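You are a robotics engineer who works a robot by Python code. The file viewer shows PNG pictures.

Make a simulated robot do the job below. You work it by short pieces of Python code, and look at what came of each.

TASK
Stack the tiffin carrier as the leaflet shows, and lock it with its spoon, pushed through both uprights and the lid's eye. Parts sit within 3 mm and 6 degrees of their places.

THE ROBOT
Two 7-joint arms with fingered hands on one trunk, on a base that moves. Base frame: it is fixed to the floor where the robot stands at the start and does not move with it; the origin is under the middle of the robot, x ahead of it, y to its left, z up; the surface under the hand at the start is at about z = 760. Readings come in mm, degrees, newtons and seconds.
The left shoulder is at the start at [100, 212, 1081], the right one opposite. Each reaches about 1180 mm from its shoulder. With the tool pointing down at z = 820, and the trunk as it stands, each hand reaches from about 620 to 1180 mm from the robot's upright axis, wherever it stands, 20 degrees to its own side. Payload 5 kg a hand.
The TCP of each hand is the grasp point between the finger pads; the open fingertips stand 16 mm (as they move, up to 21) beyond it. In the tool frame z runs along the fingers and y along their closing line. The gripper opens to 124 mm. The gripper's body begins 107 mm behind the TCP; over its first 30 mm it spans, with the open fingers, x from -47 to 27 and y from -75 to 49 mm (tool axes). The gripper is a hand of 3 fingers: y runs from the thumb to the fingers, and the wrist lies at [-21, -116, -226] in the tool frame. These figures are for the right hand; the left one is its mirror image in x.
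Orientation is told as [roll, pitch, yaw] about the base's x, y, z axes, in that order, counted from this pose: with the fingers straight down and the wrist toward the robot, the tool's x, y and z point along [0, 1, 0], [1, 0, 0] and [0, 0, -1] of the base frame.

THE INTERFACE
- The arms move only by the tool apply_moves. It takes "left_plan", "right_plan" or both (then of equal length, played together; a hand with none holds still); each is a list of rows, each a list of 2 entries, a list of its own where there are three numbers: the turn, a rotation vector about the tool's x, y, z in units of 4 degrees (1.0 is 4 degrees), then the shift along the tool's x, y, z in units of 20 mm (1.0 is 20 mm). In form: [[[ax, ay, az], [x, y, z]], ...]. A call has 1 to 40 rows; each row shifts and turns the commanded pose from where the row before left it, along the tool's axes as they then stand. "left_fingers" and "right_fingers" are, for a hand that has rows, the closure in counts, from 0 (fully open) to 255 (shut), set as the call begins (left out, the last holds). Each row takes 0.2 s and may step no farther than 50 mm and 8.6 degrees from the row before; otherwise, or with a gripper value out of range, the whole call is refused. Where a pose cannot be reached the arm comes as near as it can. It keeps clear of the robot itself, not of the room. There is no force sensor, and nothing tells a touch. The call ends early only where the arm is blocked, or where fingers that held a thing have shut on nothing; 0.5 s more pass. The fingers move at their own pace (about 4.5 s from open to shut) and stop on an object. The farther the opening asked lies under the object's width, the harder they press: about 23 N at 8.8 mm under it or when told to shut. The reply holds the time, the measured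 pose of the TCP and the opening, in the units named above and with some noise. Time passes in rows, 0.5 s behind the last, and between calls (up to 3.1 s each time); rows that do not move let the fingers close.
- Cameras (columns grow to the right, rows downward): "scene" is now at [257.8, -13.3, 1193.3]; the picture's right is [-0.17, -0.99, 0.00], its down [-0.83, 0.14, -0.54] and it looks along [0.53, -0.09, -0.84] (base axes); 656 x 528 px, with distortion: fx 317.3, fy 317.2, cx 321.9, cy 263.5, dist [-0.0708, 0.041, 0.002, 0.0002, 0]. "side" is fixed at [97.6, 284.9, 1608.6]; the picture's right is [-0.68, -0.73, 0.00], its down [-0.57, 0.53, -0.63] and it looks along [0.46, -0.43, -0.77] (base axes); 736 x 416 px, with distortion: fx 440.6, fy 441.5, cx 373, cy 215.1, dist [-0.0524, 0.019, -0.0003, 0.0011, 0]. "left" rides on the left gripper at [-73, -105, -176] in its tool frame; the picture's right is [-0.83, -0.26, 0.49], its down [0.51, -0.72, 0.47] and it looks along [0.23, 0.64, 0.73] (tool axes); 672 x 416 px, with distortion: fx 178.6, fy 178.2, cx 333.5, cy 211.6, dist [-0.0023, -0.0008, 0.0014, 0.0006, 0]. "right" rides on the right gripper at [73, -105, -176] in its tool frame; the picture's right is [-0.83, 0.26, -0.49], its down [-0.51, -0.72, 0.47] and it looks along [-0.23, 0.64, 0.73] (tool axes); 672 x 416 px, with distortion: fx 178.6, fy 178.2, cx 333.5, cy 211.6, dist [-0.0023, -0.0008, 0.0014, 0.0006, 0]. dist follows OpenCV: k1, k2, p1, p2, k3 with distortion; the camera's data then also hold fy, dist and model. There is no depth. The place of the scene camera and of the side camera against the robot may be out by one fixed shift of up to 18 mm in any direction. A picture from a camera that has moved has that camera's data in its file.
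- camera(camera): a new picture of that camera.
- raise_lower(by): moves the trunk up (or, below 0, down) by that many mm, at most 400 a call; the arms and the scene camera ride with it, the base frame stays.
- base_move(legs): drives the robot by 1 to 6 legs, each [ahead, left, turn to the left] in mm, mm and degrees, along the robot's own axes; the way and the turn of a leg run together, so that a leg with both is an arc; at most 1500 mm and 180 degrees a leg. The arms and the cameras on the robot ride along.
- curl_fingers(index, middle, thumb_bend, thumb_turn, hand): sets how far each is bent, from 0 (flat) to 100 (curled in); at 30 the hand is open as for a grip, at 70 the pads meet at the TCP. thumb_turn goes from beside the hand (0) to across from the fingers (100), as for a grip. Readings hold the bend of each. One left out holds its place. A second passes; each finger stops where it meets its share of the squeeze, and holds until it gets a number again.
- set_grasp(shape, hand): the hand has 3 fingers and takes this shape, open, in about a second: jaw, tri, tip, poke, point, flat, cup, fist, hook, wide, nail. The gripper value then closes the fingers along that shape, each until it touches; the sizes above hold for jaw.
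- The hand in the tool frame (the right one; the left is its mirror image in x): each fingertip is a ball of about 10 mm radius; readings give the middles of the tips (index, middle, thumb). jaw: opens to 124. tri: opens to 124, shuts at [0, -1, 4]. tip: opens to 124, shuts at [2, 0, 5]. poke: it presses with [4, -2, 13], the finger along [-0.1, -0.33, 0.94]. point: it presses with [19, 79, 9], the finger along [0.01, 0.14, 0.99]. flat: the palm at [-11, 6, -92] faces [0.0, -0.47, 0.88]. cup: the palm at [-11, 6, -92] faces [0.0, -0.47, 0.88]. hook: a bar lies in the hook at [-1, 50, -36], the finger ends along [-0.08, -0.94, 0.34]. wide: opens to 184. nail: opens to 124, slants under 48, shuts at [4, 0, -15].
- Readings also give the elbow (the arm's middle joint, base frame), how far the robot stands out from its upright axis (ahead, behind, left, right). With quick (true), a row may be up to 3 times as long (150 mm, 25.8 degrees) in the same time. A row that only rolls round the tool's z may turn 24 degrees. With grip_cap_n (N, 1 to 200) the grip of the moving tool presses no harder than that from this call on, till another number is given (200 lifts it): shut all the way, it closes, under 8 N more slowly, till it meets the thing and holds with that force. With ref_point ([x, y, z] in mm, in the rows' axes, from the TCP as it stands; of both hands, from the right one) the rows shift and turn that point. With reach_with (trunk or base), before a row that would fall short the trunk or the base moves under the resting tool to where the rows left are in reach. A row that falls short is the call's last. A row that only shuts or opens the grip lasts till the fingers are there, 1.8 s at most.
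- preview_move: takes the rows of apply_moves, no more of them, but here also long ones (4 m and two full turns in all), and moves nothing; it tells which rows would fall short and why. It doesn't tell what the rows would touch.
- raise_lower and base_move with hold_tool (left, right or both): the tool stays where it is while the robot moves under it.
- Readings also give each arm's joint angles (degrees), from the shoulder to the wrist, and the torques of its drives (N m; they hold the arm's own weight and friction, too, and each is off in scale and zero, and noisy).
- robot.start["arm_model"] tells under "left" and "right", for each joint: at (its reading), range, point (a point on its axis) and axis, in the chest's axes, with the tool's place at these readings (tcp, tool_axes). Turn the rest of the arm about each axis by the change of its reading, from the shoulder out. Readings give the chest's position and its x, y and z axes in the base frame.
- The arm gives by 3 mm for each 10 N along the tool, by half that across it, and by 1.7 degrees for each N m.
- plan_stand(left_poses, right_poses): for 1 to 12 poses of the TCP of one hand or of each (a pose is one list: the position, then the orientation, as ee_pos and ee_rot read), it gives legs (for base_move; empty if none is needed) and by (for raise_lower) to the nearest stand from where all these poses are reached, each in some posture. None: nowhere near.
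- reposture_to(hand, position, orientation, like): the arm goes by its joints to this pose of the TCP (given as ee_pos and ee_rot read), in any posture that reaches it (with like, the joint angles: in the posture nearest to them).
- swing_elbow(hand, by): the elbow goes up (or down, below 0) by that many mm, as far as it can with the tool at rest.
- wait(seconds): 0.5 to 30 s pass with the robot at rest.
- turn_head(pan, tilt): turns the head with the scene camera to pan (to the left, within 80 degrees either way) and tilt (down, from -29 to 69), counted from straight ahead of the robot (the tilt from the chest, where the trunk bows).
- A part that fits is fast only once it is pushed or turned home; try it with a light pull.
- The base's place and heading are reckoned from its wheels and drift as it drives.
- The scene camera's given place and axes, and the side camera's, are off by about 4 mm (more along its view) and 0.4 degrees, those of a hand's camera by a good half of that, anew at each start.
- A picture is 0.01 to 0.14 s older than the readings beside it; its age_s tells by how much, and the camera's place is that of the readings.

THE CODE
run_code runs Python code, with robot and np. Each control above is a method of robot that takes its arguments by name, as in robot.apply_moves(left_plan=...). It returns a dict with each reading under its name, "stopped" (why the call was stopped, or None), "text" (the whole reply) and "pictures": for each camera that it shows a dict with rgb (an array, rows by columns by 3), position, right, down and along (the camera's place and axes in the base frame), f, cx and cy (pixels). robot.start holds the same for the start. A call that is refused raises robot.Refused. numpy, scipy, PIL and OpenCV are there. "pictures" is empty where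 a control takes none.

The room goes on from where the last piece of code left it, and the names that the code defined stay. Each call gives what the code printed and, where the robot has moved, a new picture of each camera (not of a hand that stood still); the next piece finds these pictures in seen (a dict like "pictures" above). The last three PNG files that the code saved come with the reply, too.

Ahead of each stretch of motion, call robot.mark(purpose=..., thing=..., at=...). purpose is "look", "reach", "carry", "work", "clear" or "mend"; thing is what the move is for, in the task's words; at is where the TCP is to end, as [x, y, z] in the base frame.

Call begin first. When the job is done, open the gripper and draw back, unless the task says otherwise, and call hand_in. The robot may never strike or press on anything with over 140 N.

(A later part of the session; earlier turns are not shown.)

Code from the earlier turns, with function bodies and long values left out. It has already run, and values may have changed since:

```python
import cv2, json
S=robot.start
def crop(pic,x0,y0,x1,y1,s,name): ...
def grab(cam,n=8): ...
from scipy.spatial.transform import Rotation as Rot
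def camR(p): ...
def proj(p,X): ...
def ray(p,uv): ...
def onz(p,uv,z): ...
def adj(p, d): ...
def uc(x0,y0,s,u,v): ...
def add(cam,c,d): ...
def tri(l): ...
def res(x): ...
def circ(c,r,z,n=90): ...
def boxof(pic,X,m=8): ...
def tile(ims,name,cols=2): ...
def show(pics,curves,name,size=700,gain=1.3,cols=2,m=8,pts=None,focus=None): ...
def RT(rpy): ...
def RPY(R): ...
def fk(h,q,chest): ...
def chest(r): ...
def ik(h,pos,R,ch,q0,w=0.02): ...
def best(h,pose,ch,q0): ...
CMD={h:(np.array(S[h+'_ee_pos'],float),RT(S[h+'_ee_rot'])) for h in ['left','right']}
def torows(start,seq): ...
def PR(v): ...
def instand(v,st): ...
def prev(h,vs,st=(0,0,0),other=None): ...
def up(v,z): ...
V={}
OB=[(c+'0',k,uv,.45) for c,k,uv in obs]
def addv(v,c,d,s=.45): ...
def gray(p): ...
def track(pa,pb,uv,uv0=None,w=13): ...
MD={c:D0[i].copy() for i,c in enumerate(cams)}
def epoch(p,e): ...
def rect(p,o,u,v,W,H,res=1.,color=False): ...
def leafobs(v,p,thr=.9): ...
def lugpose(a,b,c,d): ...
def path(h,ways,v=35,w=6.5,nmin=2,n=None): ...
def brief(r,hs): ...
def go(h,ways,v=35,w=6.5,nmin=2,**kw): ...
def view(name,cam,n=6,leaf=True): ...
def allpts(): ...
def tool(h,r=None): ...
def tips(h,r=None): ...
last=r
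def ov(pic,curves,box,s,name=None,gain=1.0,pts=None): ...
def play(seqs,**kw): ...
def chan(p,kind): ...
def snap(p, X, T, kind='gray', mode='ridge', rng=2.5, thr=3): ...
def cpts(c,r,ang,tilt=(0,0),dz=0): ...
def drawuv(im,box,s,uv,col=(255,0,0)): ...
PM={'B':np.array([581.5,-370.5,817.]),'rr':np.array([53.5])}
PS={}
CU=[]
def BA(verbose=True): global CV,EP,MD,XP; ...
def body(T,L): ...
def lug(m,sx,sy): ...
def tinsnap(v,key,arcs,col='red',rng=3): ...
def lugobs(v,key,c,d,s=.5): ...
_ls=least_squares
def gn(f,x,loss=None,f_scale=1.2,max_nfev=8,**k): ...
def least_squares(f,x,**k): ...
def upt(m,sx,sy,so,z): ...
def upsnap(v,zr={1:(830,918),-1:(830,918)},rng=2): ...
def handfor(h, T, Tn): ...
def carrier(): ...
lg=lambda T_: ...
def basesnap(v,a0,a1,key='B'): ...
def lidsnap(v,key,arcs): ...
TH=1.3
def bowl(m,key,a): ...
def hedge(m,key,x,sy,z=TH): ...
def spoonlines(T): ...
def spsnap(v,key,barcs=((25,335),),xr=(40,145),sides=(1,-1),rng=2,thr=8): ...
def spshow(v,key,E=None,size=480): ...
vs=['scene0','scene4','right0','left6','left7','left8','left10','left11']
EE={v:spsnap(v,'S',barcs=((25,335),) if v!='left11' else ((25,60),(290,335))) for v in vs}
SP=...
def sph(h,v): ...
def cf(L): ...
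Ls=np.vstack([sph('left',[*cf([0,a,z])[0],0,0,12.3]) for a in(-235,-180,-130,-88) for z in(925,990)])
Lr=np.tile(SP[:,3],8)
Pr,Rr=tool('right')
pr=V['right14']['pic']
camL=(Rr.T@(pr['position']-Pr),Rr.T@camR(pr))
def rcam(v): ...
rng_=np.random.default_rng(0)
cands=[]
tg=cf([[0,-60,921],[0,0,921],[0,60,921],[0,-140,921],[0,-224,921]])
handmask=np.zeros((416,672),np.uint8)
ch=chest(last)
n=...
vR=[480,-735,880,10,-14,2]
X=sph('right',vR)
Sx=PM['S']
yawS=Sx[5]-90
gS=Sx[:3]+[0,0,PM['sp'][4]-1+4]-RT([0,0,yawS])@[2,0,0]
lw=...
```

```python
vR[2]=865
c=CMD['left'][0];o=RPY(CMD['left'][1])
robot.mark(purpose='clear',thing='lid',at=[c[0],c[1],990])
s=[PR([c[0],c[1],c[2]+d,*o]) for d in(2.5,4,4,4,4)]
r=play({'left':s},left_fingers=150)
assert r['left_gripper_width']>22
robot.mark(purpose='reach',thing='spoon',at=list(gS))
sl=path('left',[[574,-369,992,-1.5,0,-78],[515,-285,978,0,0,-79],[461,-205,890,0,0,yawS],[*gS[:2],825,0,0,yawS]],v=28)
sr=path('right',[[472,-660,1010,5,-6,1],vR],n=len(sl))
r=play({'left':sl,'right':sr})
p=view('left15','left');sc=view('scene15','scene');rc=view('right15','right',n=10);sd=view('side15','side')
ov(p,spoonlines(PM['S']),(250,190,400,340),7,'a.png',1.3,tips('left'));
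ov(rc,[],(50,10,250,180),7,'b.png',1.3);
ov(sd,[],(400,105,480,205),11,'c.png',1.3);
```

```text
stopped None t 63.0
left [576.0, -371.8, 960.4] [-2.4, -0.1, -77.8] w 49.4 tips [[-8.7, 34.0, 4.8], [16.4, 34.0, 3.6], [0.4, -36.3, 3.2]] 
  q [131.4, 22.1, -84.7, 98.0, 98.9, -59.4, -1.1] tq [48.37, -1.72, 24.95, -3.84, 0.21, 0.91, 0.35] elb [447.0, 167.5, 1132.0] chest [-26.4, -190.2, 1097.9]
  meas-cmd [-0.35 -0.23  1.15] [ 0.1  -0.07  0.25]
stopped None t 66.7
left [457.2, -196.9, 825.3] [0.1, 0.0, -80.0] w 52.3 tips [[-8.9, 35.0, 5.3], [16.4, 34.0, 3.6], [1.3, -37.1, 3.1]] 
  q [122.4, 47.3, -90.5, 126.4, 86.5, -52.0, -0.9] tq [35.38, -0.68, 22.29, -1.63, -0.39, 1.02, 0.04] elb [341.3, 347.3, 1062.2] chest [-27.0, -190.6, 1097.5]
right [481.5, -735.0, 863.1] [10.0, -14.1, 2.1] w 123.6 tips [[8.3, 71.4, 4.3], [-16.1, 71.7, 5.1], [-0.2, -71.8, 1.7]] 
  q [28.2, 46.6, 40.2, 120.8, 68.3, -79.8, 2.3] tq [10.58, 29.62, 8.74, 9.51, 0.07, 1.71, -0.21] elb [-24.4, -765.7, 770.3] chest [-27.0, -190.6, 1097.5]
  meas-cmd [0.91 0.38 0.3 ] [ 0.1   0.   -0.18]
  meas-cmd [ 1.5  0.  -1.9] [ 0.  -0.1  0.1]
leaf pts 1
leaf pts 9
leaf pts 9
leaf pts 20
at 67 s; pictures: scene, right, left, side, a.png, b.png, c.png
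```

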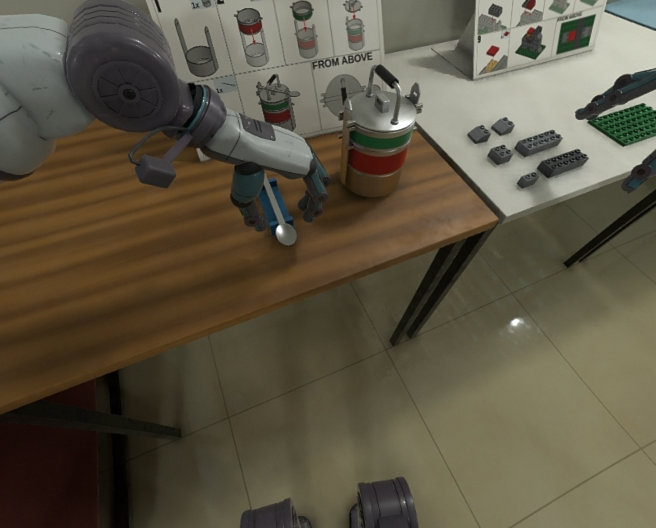

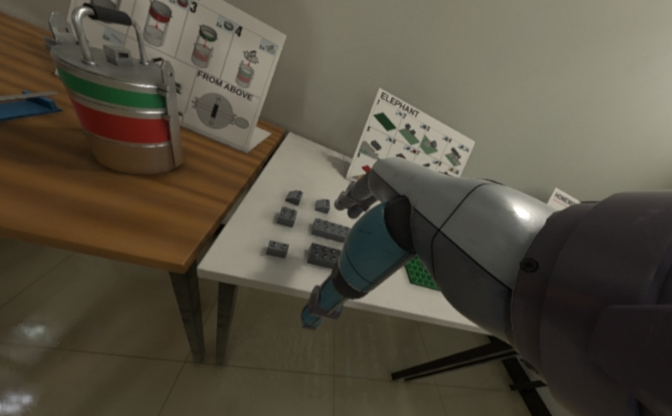

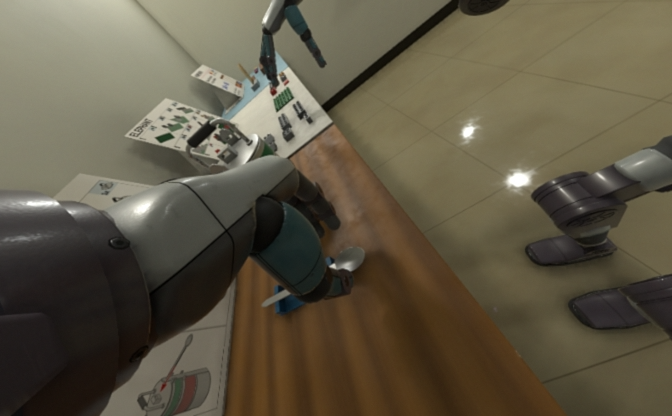

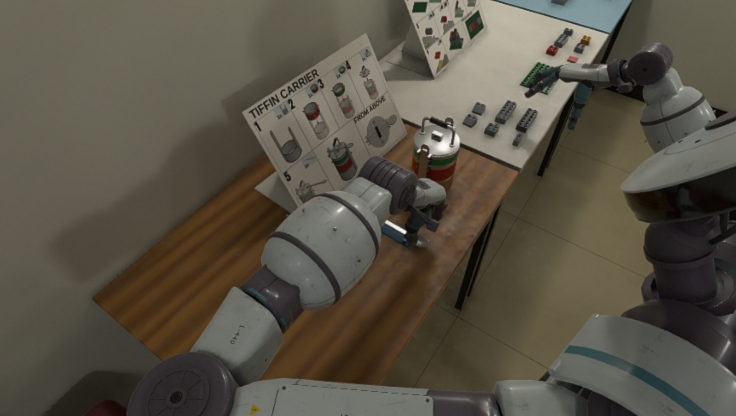

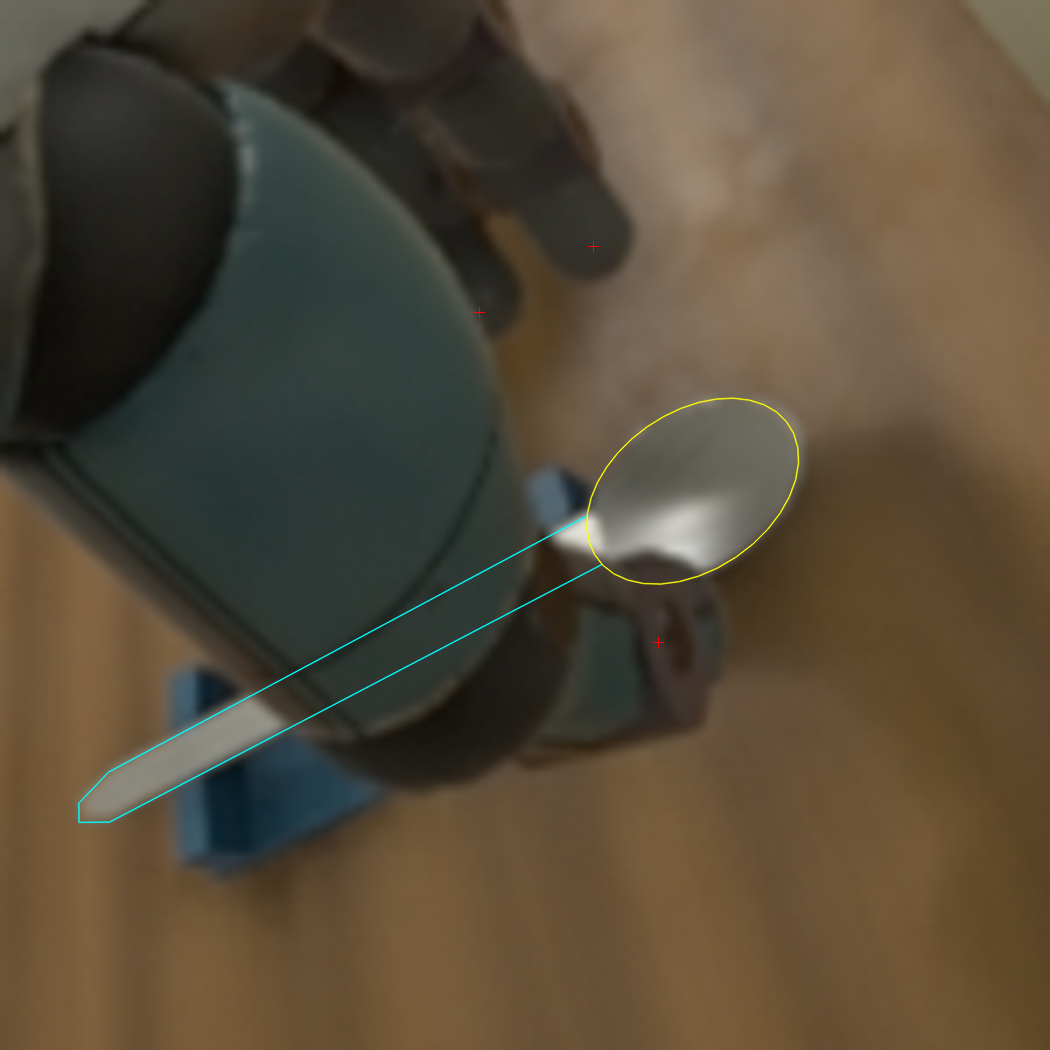

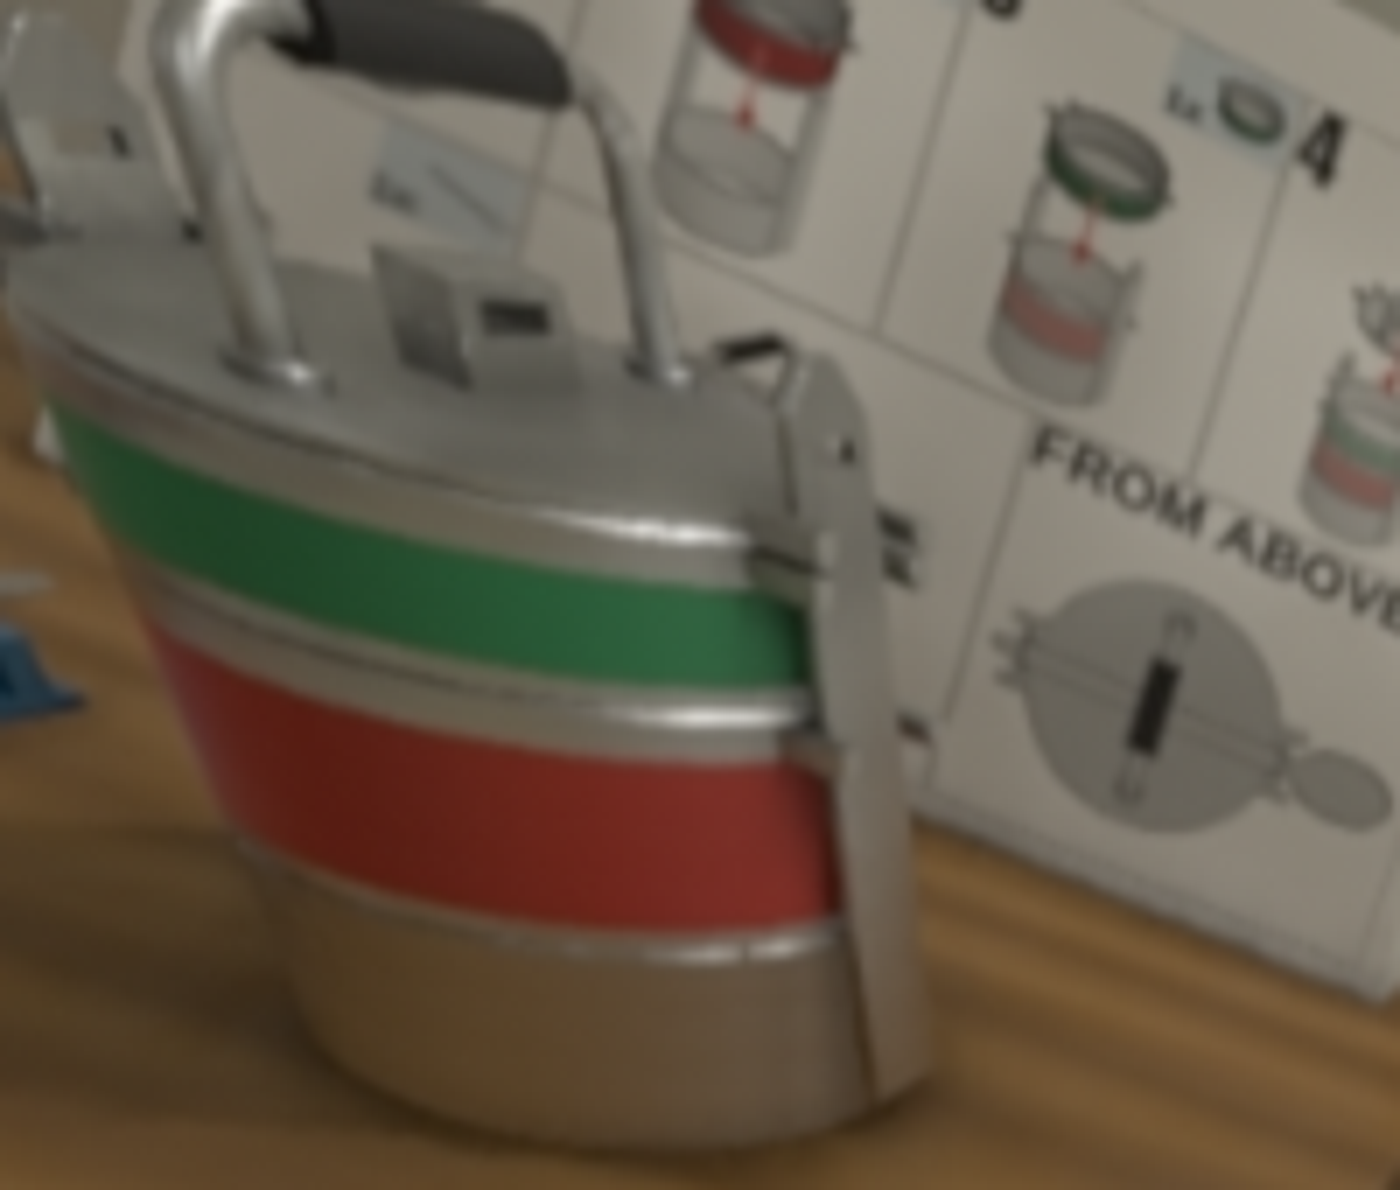

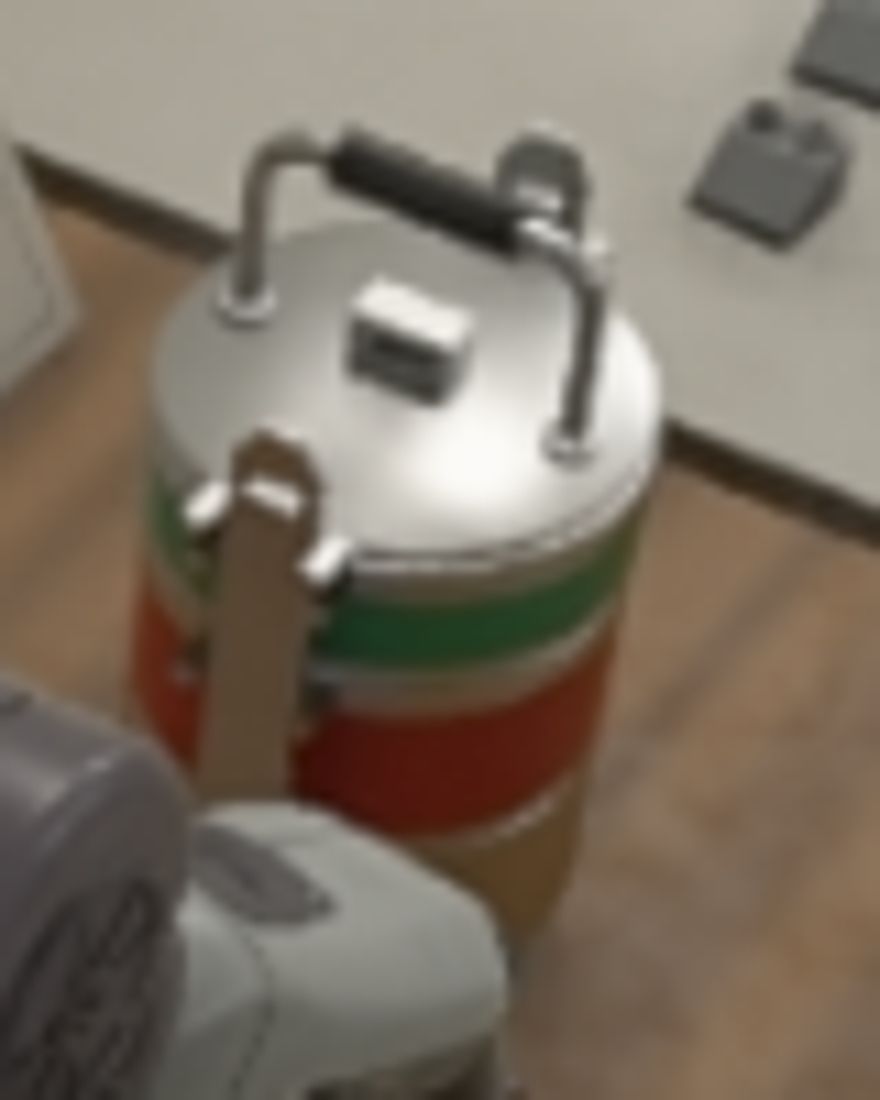

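```python
spsnap('left15','S',barcs=((100,320),),xr=(110,148))
g=gS+[-.5,-.2,-1.3]
robot.mark(purpose='reach',thing='spoon',at=list(g))
r=go('left',[[*g,0,0,yawS]],v=14,left_fingers=163)
pre=adj(grab('left'),MD['left'])
r=play({'left':[CMD['left']]},left_fingers=255,grip_cap_n=15);print(r['left_bend'])
p=view('left16','left');sc=view('scene16','scene')
tile([ov(q,spoonlines(PM['S']),(230,200,380,320),7,None,1.3,tips('left')) for q in(pre,p)],'a.png',1)
ov(sc,spoonlines(PM['S']),(235,160,335,260),11,'b.png',1.3,tips('left'));
```

```text
stopped None t 68.0
left [456.9, -196.7, 786.8] [0.1, 0.0, -80.0] w 45.4 tips [[-8.8, 32.2, 5.7], [16.2, 32.4, 5.0], [1.0, -32.8, 4.3]] 
  q [119.9, 47.1, -92.9, 125.9, 82.6, -49.5, -0.9] tq [35.04, 0.36, 23.84, 0.37, 0.22, 1.11, -0.04] elb [342.3, 348.7, 1044.7] chest [-27.1, -190.6, 1097.5]
  meas-cmd [1.11 0.78 0.77] [ 0.1   0.   -0.18]
stopped stopped in row 1 (left hand): the held thing left the tool; the commanded pose is now the measured one t 70.0
left [456.9, -196.8, 787.0] [0.1, 0.0, -80.0] w 15.1 tips [[-9.0, 10.4, 2.3], [14.4, 12.4, 3.3], [-1.1, -7.3, -1.0]] 
  q [119.9, 47.1, -92.9, 126.0, 82.6, -49.5, -0.9] tq [35.49, 0.57, 21.7, 1.75, -0.02, 0.92, 0.21] elb [341.5, 348.6, 1040.0] chest [-27.1, -190.7, 1097.5]
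clock: 70.0
left_ee_pos: [456.9, -196.8, 787.0]
left_ee_rot: [0.1, 0.0, -80.0]
left_gripper_width: 15.1
left_shape: jaw
left_bend: [71.0, 70.0, 65.0, 100.0]
left_fingertips: [[-9.0, 10.4, 2.3], [14.4, 12.4, 3.3], [-1.1, -7.3, -1.0]]
left_joint angles: [119.9, 47.1, -92.9, 126.0, 82.6, -49.5, -0.9]
left_joint torques: [35.49, 0.57, 21.7, 1.75, -0.02, 0.92, 0.21]
left_elbow: [341.5, 348.6, 1040.0]
right_ee_pos: [481.5, -734.9, 863.5]
right_ee_rot: [9.9, -14.1, 2.1]
right_gripper_width: 123.6
right_shape: jaw
right_bend: [30.0, 30.0, 30.0, 97.0]
right_fingertips: [[8.3, 71.4, 4.3], [-16.1, 71.7, 5.1], [-0.2, -71.8, 1.7]]
right_joint angles: [28.2, 46.6, 40.1, 120.8, 68.2, -79.8, 2.4]
right_joint torques: [11.3, 29.57, 7.87, 8.84, 0.22, 1.7, -0.03]
right_elbow: [-28.4, -767.6, 772.2]
left joints allow a turn about the tool's z of: [190.0, -150.0]
trunk travel left (down, up): [-274.0, 289.0]
robot x, y, heading: [-110.1, -189.0, -0.2]
stands out: [681.0, 297.0, 616.0, 692.0]
chest position: [-27.1, -190.7, 1097.5]
chest axes: [[0.8069, -0.0022, -0.5907], [0.0028, 1.0, 0.0], [0.5907, -0.0016, 0.8069]]
head pan, tilt: [-9.6, 57.5]
stopped in row 1 (left hand): the held thing left the tool; the commanded pose is now the measured one
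  meas-cmd [1.11 0.68 0.97] [ 0.1   0.   -0.18]
[71.0, 70.0, 65.0, 100.0]
leaf pts 1
leaf pts 11
at 70 s; pictures: scene, left, side, a.png, b.png
```

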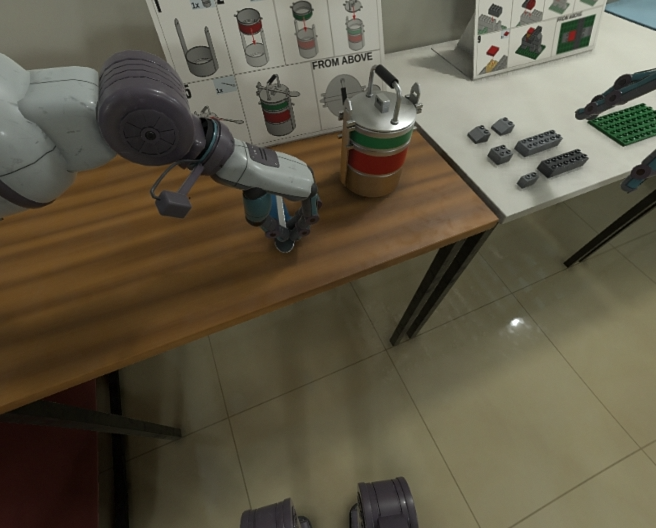

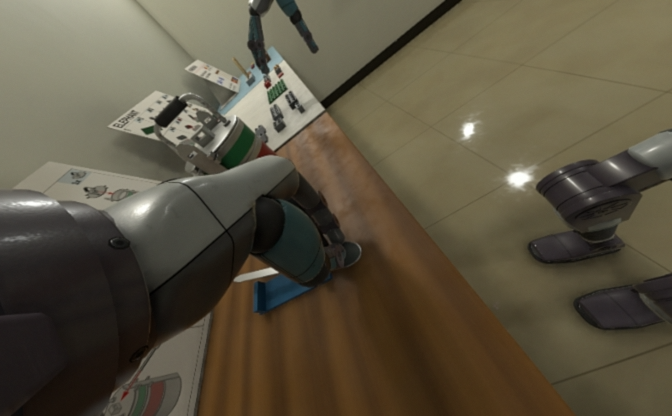

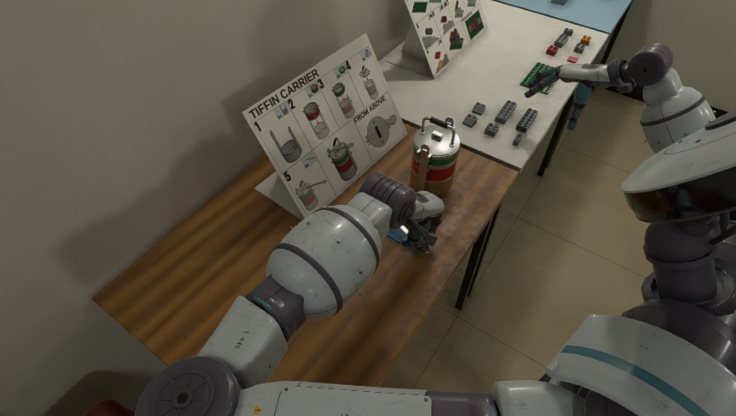

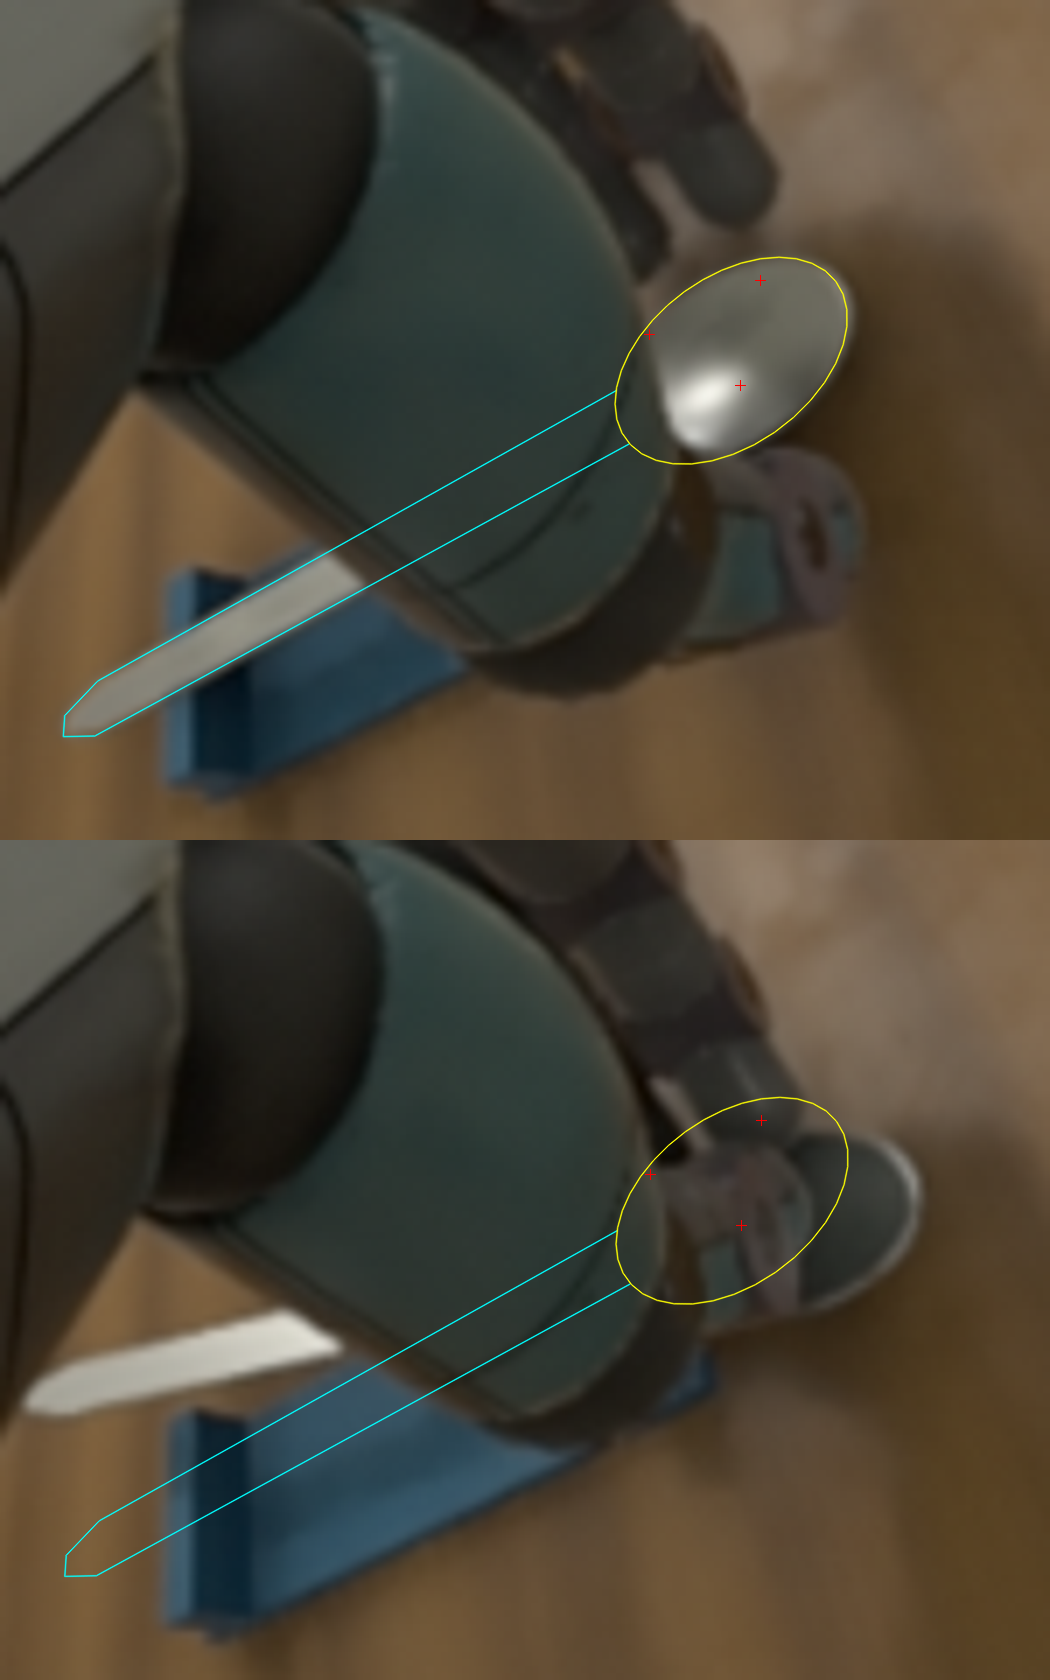

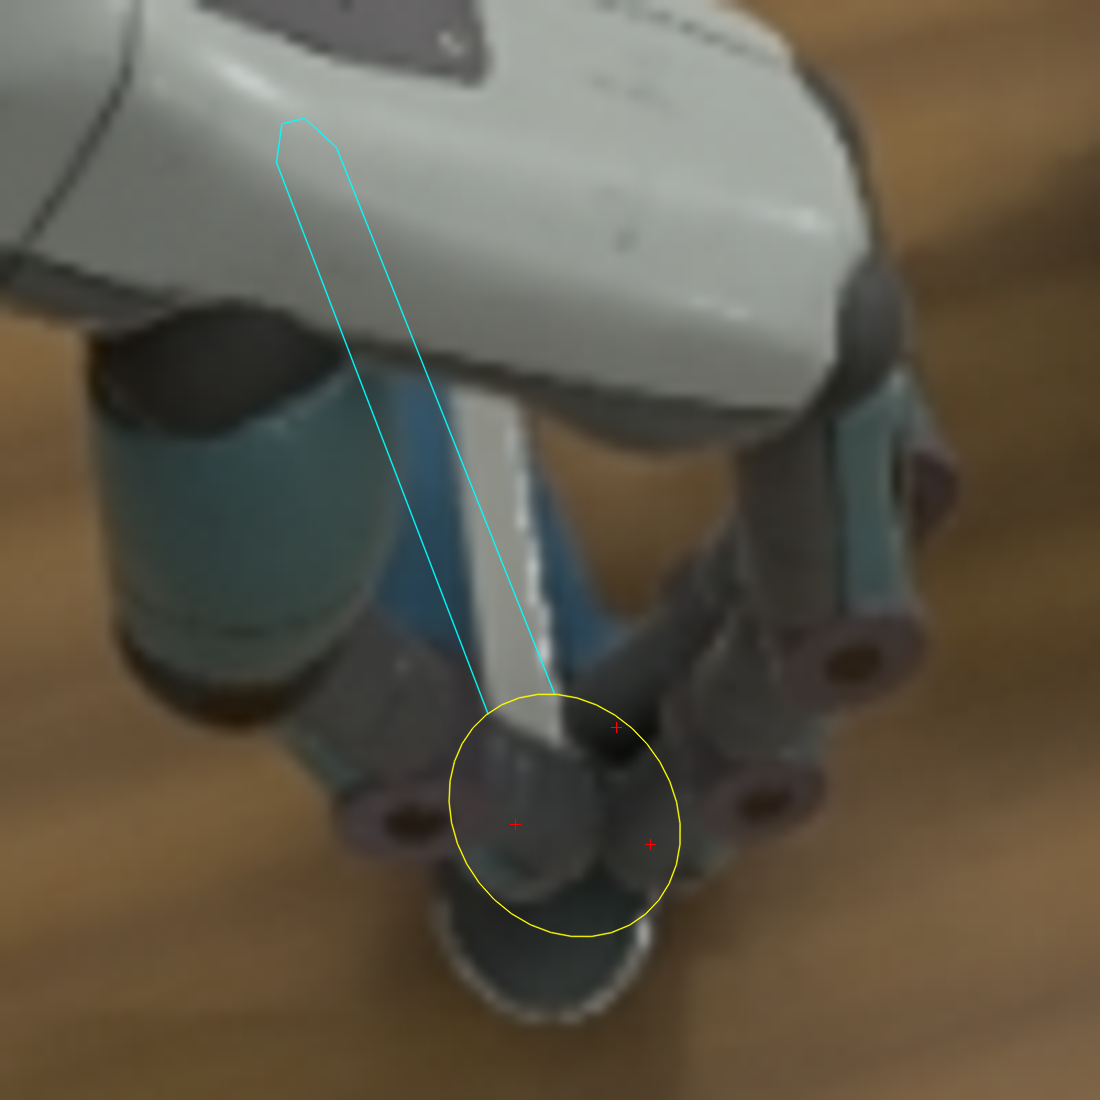

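```python
CMD['left']=(tool('left')[0].copy()+[-.2,-.1,-.3],RT([0.1,0,-79.95]))
rc=view('right16','right',n=8)
def fitspoon(obs,T0,prior=(20,20,20,15,30,30)):
    # obs: (cam, kind, uv): kind 'tip','e+','e-','bowl'
    def f(T):
        m=dict(PM);m['_']=T;r=[]
        for p,k,uv in obs:
            uv=np.array(uv)
            if k=='tip': r+=list(proj(p,body(T,[PM['sp'][0],0,TH]))[0]-uv);continue
            if k=='bowl': c=proj(p,bowl(m,'_',np.arange(0,361,3.))[0])
            else: c=proj(p,hedge(m,'_',np.arange(0,170,10),{'e+':1,'e-':-1,'mid':0}[k])[0])
            j=np.argmin(np.linalg.norm((c[1:]+c[:-1])/2-uv,axis=1));t=c[j+1]-c[j];t/=np.linalg.norm(t);d=uv-c[j];r.append(t[0]*d[1]-t[1]*d[0])
        return np.r_[np.array(r)/.4,(T-T0)/prior]
    s=_ls(f,T0,loss='soft_l1');return s.x,s.fun[:-6]*.4,np.sqrt(np.diag(np.linalg.inv(s.jac.T@s.jac)))
L=lambda u,v:uc(230,200,7,u,v-840);Sc=lambda u,v:uc(235,160,11,u,v)
o=[(p,'tip',L(25,1397)),(p,'e-',L(283,1309)),(p,'e-',L(80,1362)),(p,'e+',L(335,1352)),(p,'e+',L(75,1416)),(p,'bowl',L(921,1195)),(p,'bowl',L(862,1134)),(p,'bowl',L(880,1277)),(p,'bowl',L(820,1309)),
(sc,'e+',Sc(455,400)),(sc,'e+',Sc(490,700)),(sc,'e-',Sc(520,410)),(sc,'e-',Sc(558,720)),(sc,'bowl',Sc(552,1024)),(sc,'bowl',Sc(436,915)),(sc,'bowl',Sc(653,935)),(sc,'bowl',Sc(470,985)),(sc,'bowl',Sc(620,998))]
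T16,rs,sd_=fitspoon(o,np.array([455,-197,774,0,-15,5.]));print(T16,rs,sd_);print(body(T16,[[0,0,0],[30,0,0],[130,0,0],[159,0,0]]))
# ribs' top corners from earlier views
for nm,uvs in dict(near=[(1180,466),(1266,497),(1050,715),(963,668)],far=[(298,143),(335,158),(180,314),(140,292)]).items():
    X=onz(CV['left11'],[uc(470,160,7,*u) for u in uvs],781.5);print(nm,X.round(1).tolist(),((X-PM['S'][:3])@Rot.from_euler('z',PM['S'][5],degrees=True).as_matrix()).round(1).tolist())
ov(rc,spoonlines(T16),(0,40,120,140),9,'a.png',1.3);
ov(p,spoonlines(T16),(230,200,380,320),7,'b.png',1.3);
```

```text
leaf pts 9
[ 451.   -192.69  776.42    0.03   -9.8    -1.14] [ 0.07  0.15  0.31 -0.31  0.23 -0.44  0.01 -0.06  0.06 -0.01  0.29  0.21 -0.05 -0.23 -0.18  0.19  0.05  0.1   0.15] [0.5  0.37 0.81 3.43 0.35 0.29]
[[ 451.   -192.69  776.42]
 [ 480.55 -193.28  781.53]
 [ 579.08 -195.27  798.55]
 [ 607.65 -195.85  803.48]]
near [[495.5, -209.8, 781.5], [488.8, -211.1, 781.5], [481.1, -172.5, 781.5], [488.9, -171.9, 781.5]] [[34.4, -19.3, -1.3], [27.6, -19.4, -1.3], [26.8, 20.0, -1.3], [34.6, 19.2, -1.3]]
far [[593.6, -192.8, 781.5], [587.7, -193.5, 781.5], [579.7, -154.5, 781.5], [586.8, -153.9, 781.5]] [[133.9, -19.9, -1.3], [128.0, -19.6, -1.3], [127.0, 20.2, -1.3], [134.1, 19.6, -1.3]]
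at 70 s; pictures: a.png, b.png
```

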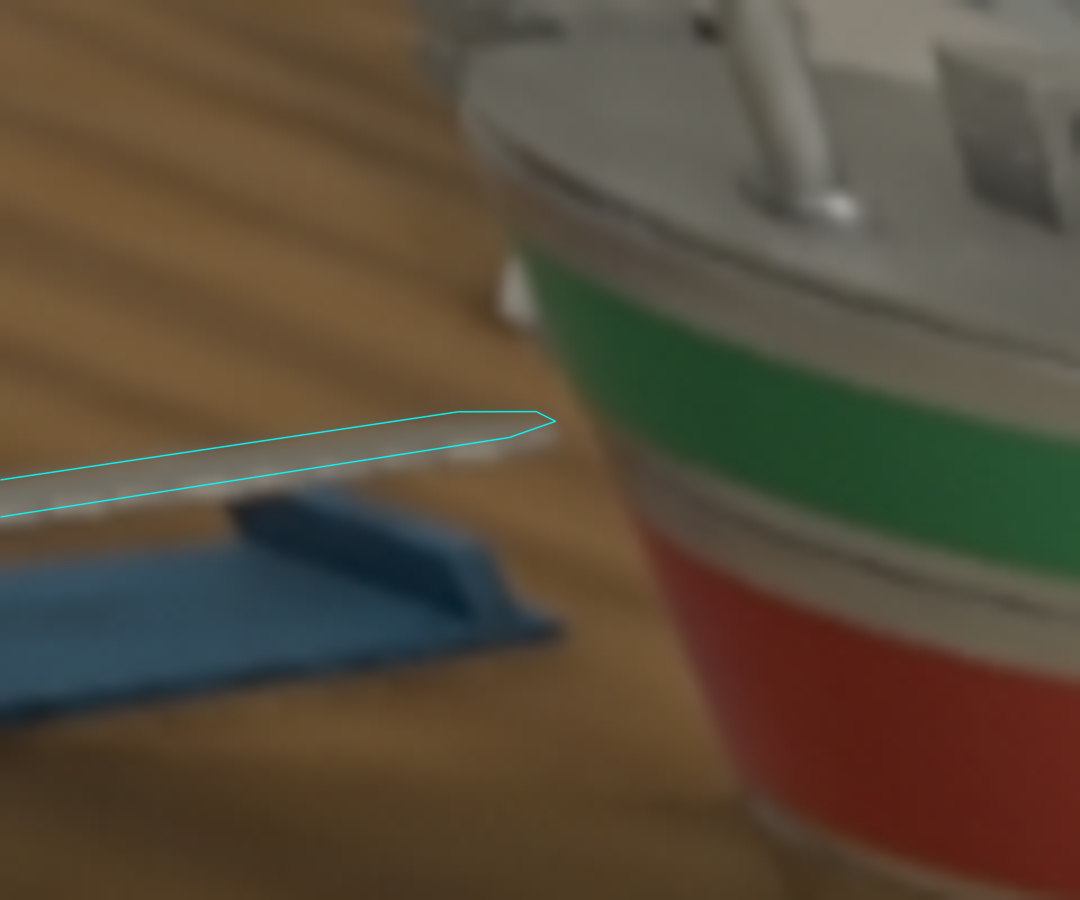

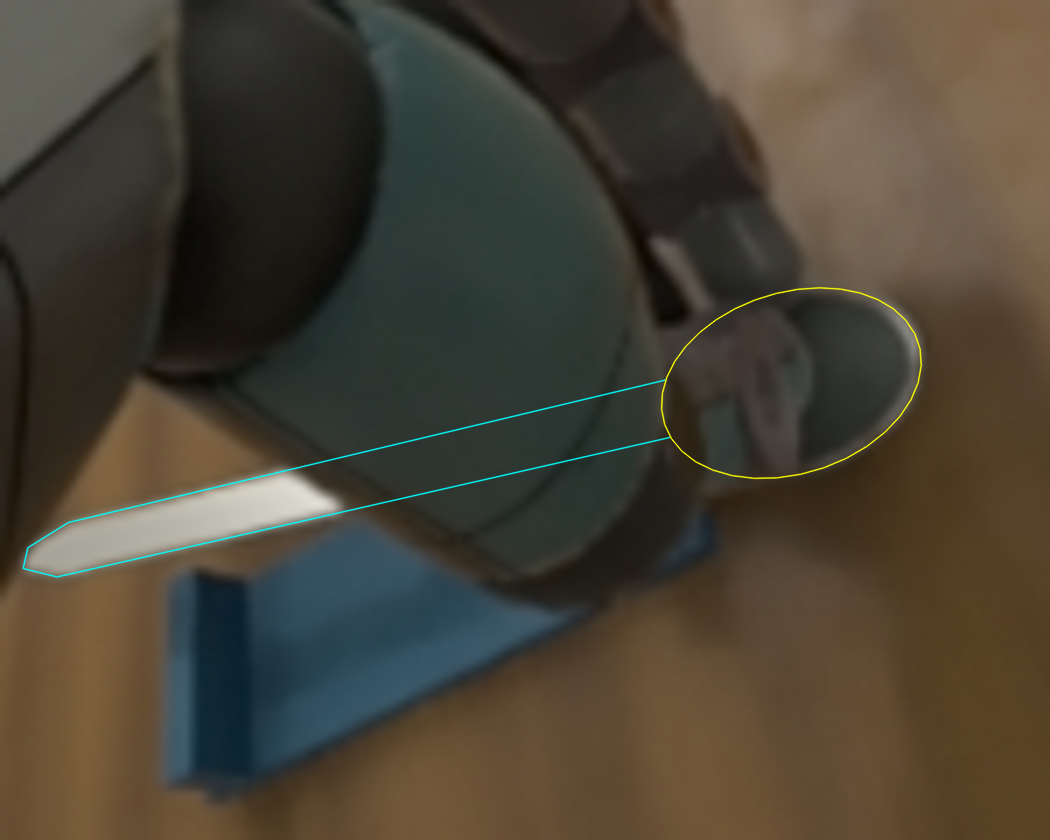

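```python
def toolof(v,h='left'):
    p=V[v]['pic'];p0=V['left0']['pic'];Rl=RT(S['left_ee_rot']).T@camR(p0);R_=camR(p)@Rl.T;return p['position']-R_@[-73,-105,-176],R_
ims=[]
for lv_,sv,x,tp in [('left15','scene15',-11,[[-8.9,35,5.3],[1.3,-37.1,3.1]]),('left13','scene13',-11,[[-6.9,13.9,5.2],[.5,-15.3,3.7]]),('left16','scene16',-11,[[-9,10.4,2.3],[-1.1,-7.3,-1]]),('left13','right13',-11,[[-6.9,13.9,5.2],[.5,-15.3,3.7]])]:
    P_,R_=toolof(lv_)
    im=np.clip(255*(np.clip(rect(CV[sv],P_+R_@[x,-80,-80],R_[:,1],R_[:,2],160,120,res=.2,color=True),0,255)/255)**.65,0,255).astype(np.uint8).copy()
    for g_ in range(0,800,50): cv2.line(im,(g_,0),(g_,8),(0,255,255),1);cv2.line(im,(0,g_),(8,g_),(0,255,255),1)
    cv2.drawMarker(im,(400,400),(0,255,0),cv2.MARKER_CROSS,12,1)
    c_=R_.T@(CV[sv]['position']-P_)
    for t_ in np.array(tp):
        q=c_+(t_-c_)*(x-c_[0])/(t_[0]-c_[0]);cv2.drawMarker(im,(int((q[1]+80)*5),int((q[2]+80)*5)),(255,0,0),cv2.MARKER_CROSS,12,1)
    print(c_);ims.append(im)
tile(ims,'a.png',2)
```

```text
[-311.25  -54.49 -365.29]
[-383.74 -271.45 -183.38]
[-310.71  -55.   -402.68]
[-238.49   77.99 -255.77]
at 70 s; pictures: a.png
```

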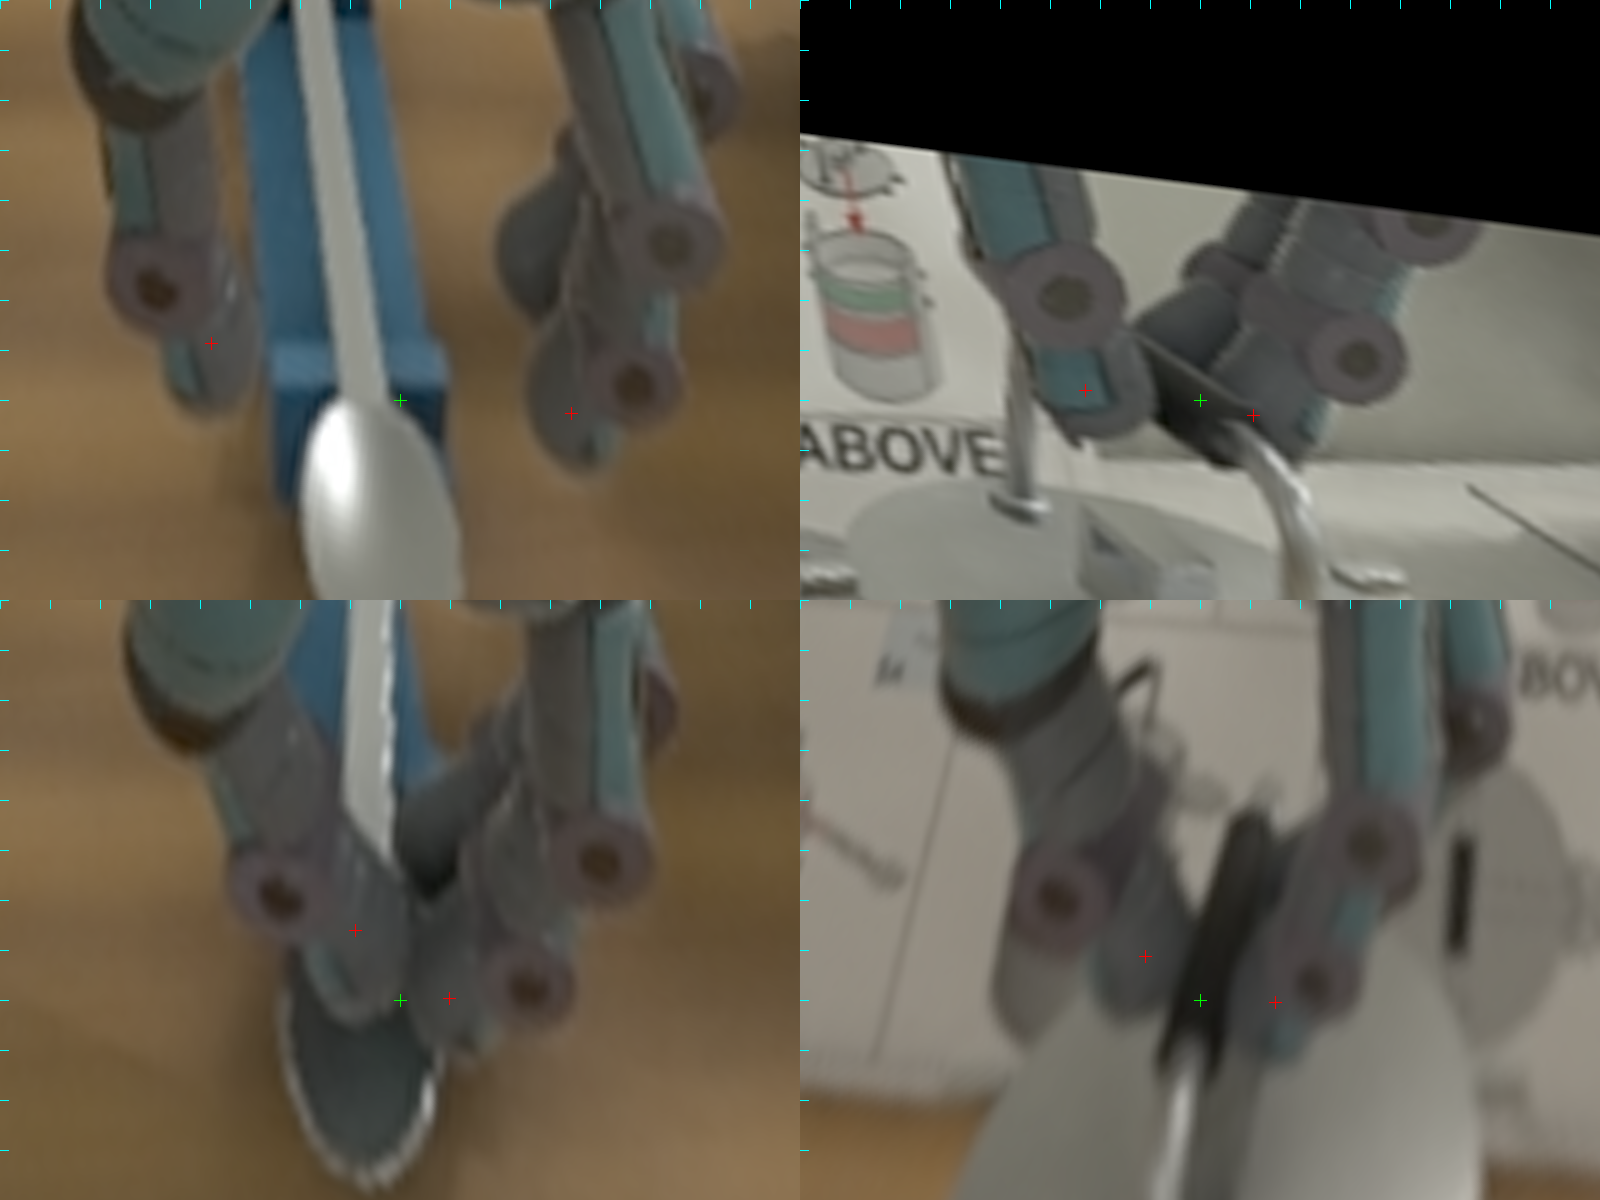

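```python
c=CMD['left'][0].copy();o_=RPY(CMD['left'][1])
robot.mark(purpose='mend',thing='spoon',at=list(c+[0,-4.5,2]))
r=play({'left':[PR([*(c+d),*o_]) for d in([0,-1.5,.3],[0,-3,1],[0,-4.5,2])]})
p=adj(grab('left'),MD['left']);sc=adj(grab('scene'),MD['scene']);rc=adj(grab('right'),MD['right'])
ov(p,spoonlines(T16),(230,200,380,320),7,'a.png',1.3);
ov(sc,spoonlines(T16),(235,160,335,260),9,'b.png',1.3);
```

```text
stopped None t 71.2
left [455.8, -202.1, 789.7] [0.1, 0.0, -80.1] w 0.0 tips [[-8.4, 6.7, 4.7], [15.5, 3.8, 3.5], [-0.7, -6.4, 3.1]] 
  q [120.0, 46.6, -92.7, 125.9, 82.4, -49.7, -0.3] tq [36.78, 0.39, 22.97, 1.2, 0.04, 0.71, 0.09] elb [343.2, 342.3, 1044.5] chest [-27.1, -190.7, 1097.5]
  meas-cmd [-0.9 -0.7  1. ] [-0.    0.   -0.15]
at 71 s; pictures: scene, left, side, a.png, b.png
```

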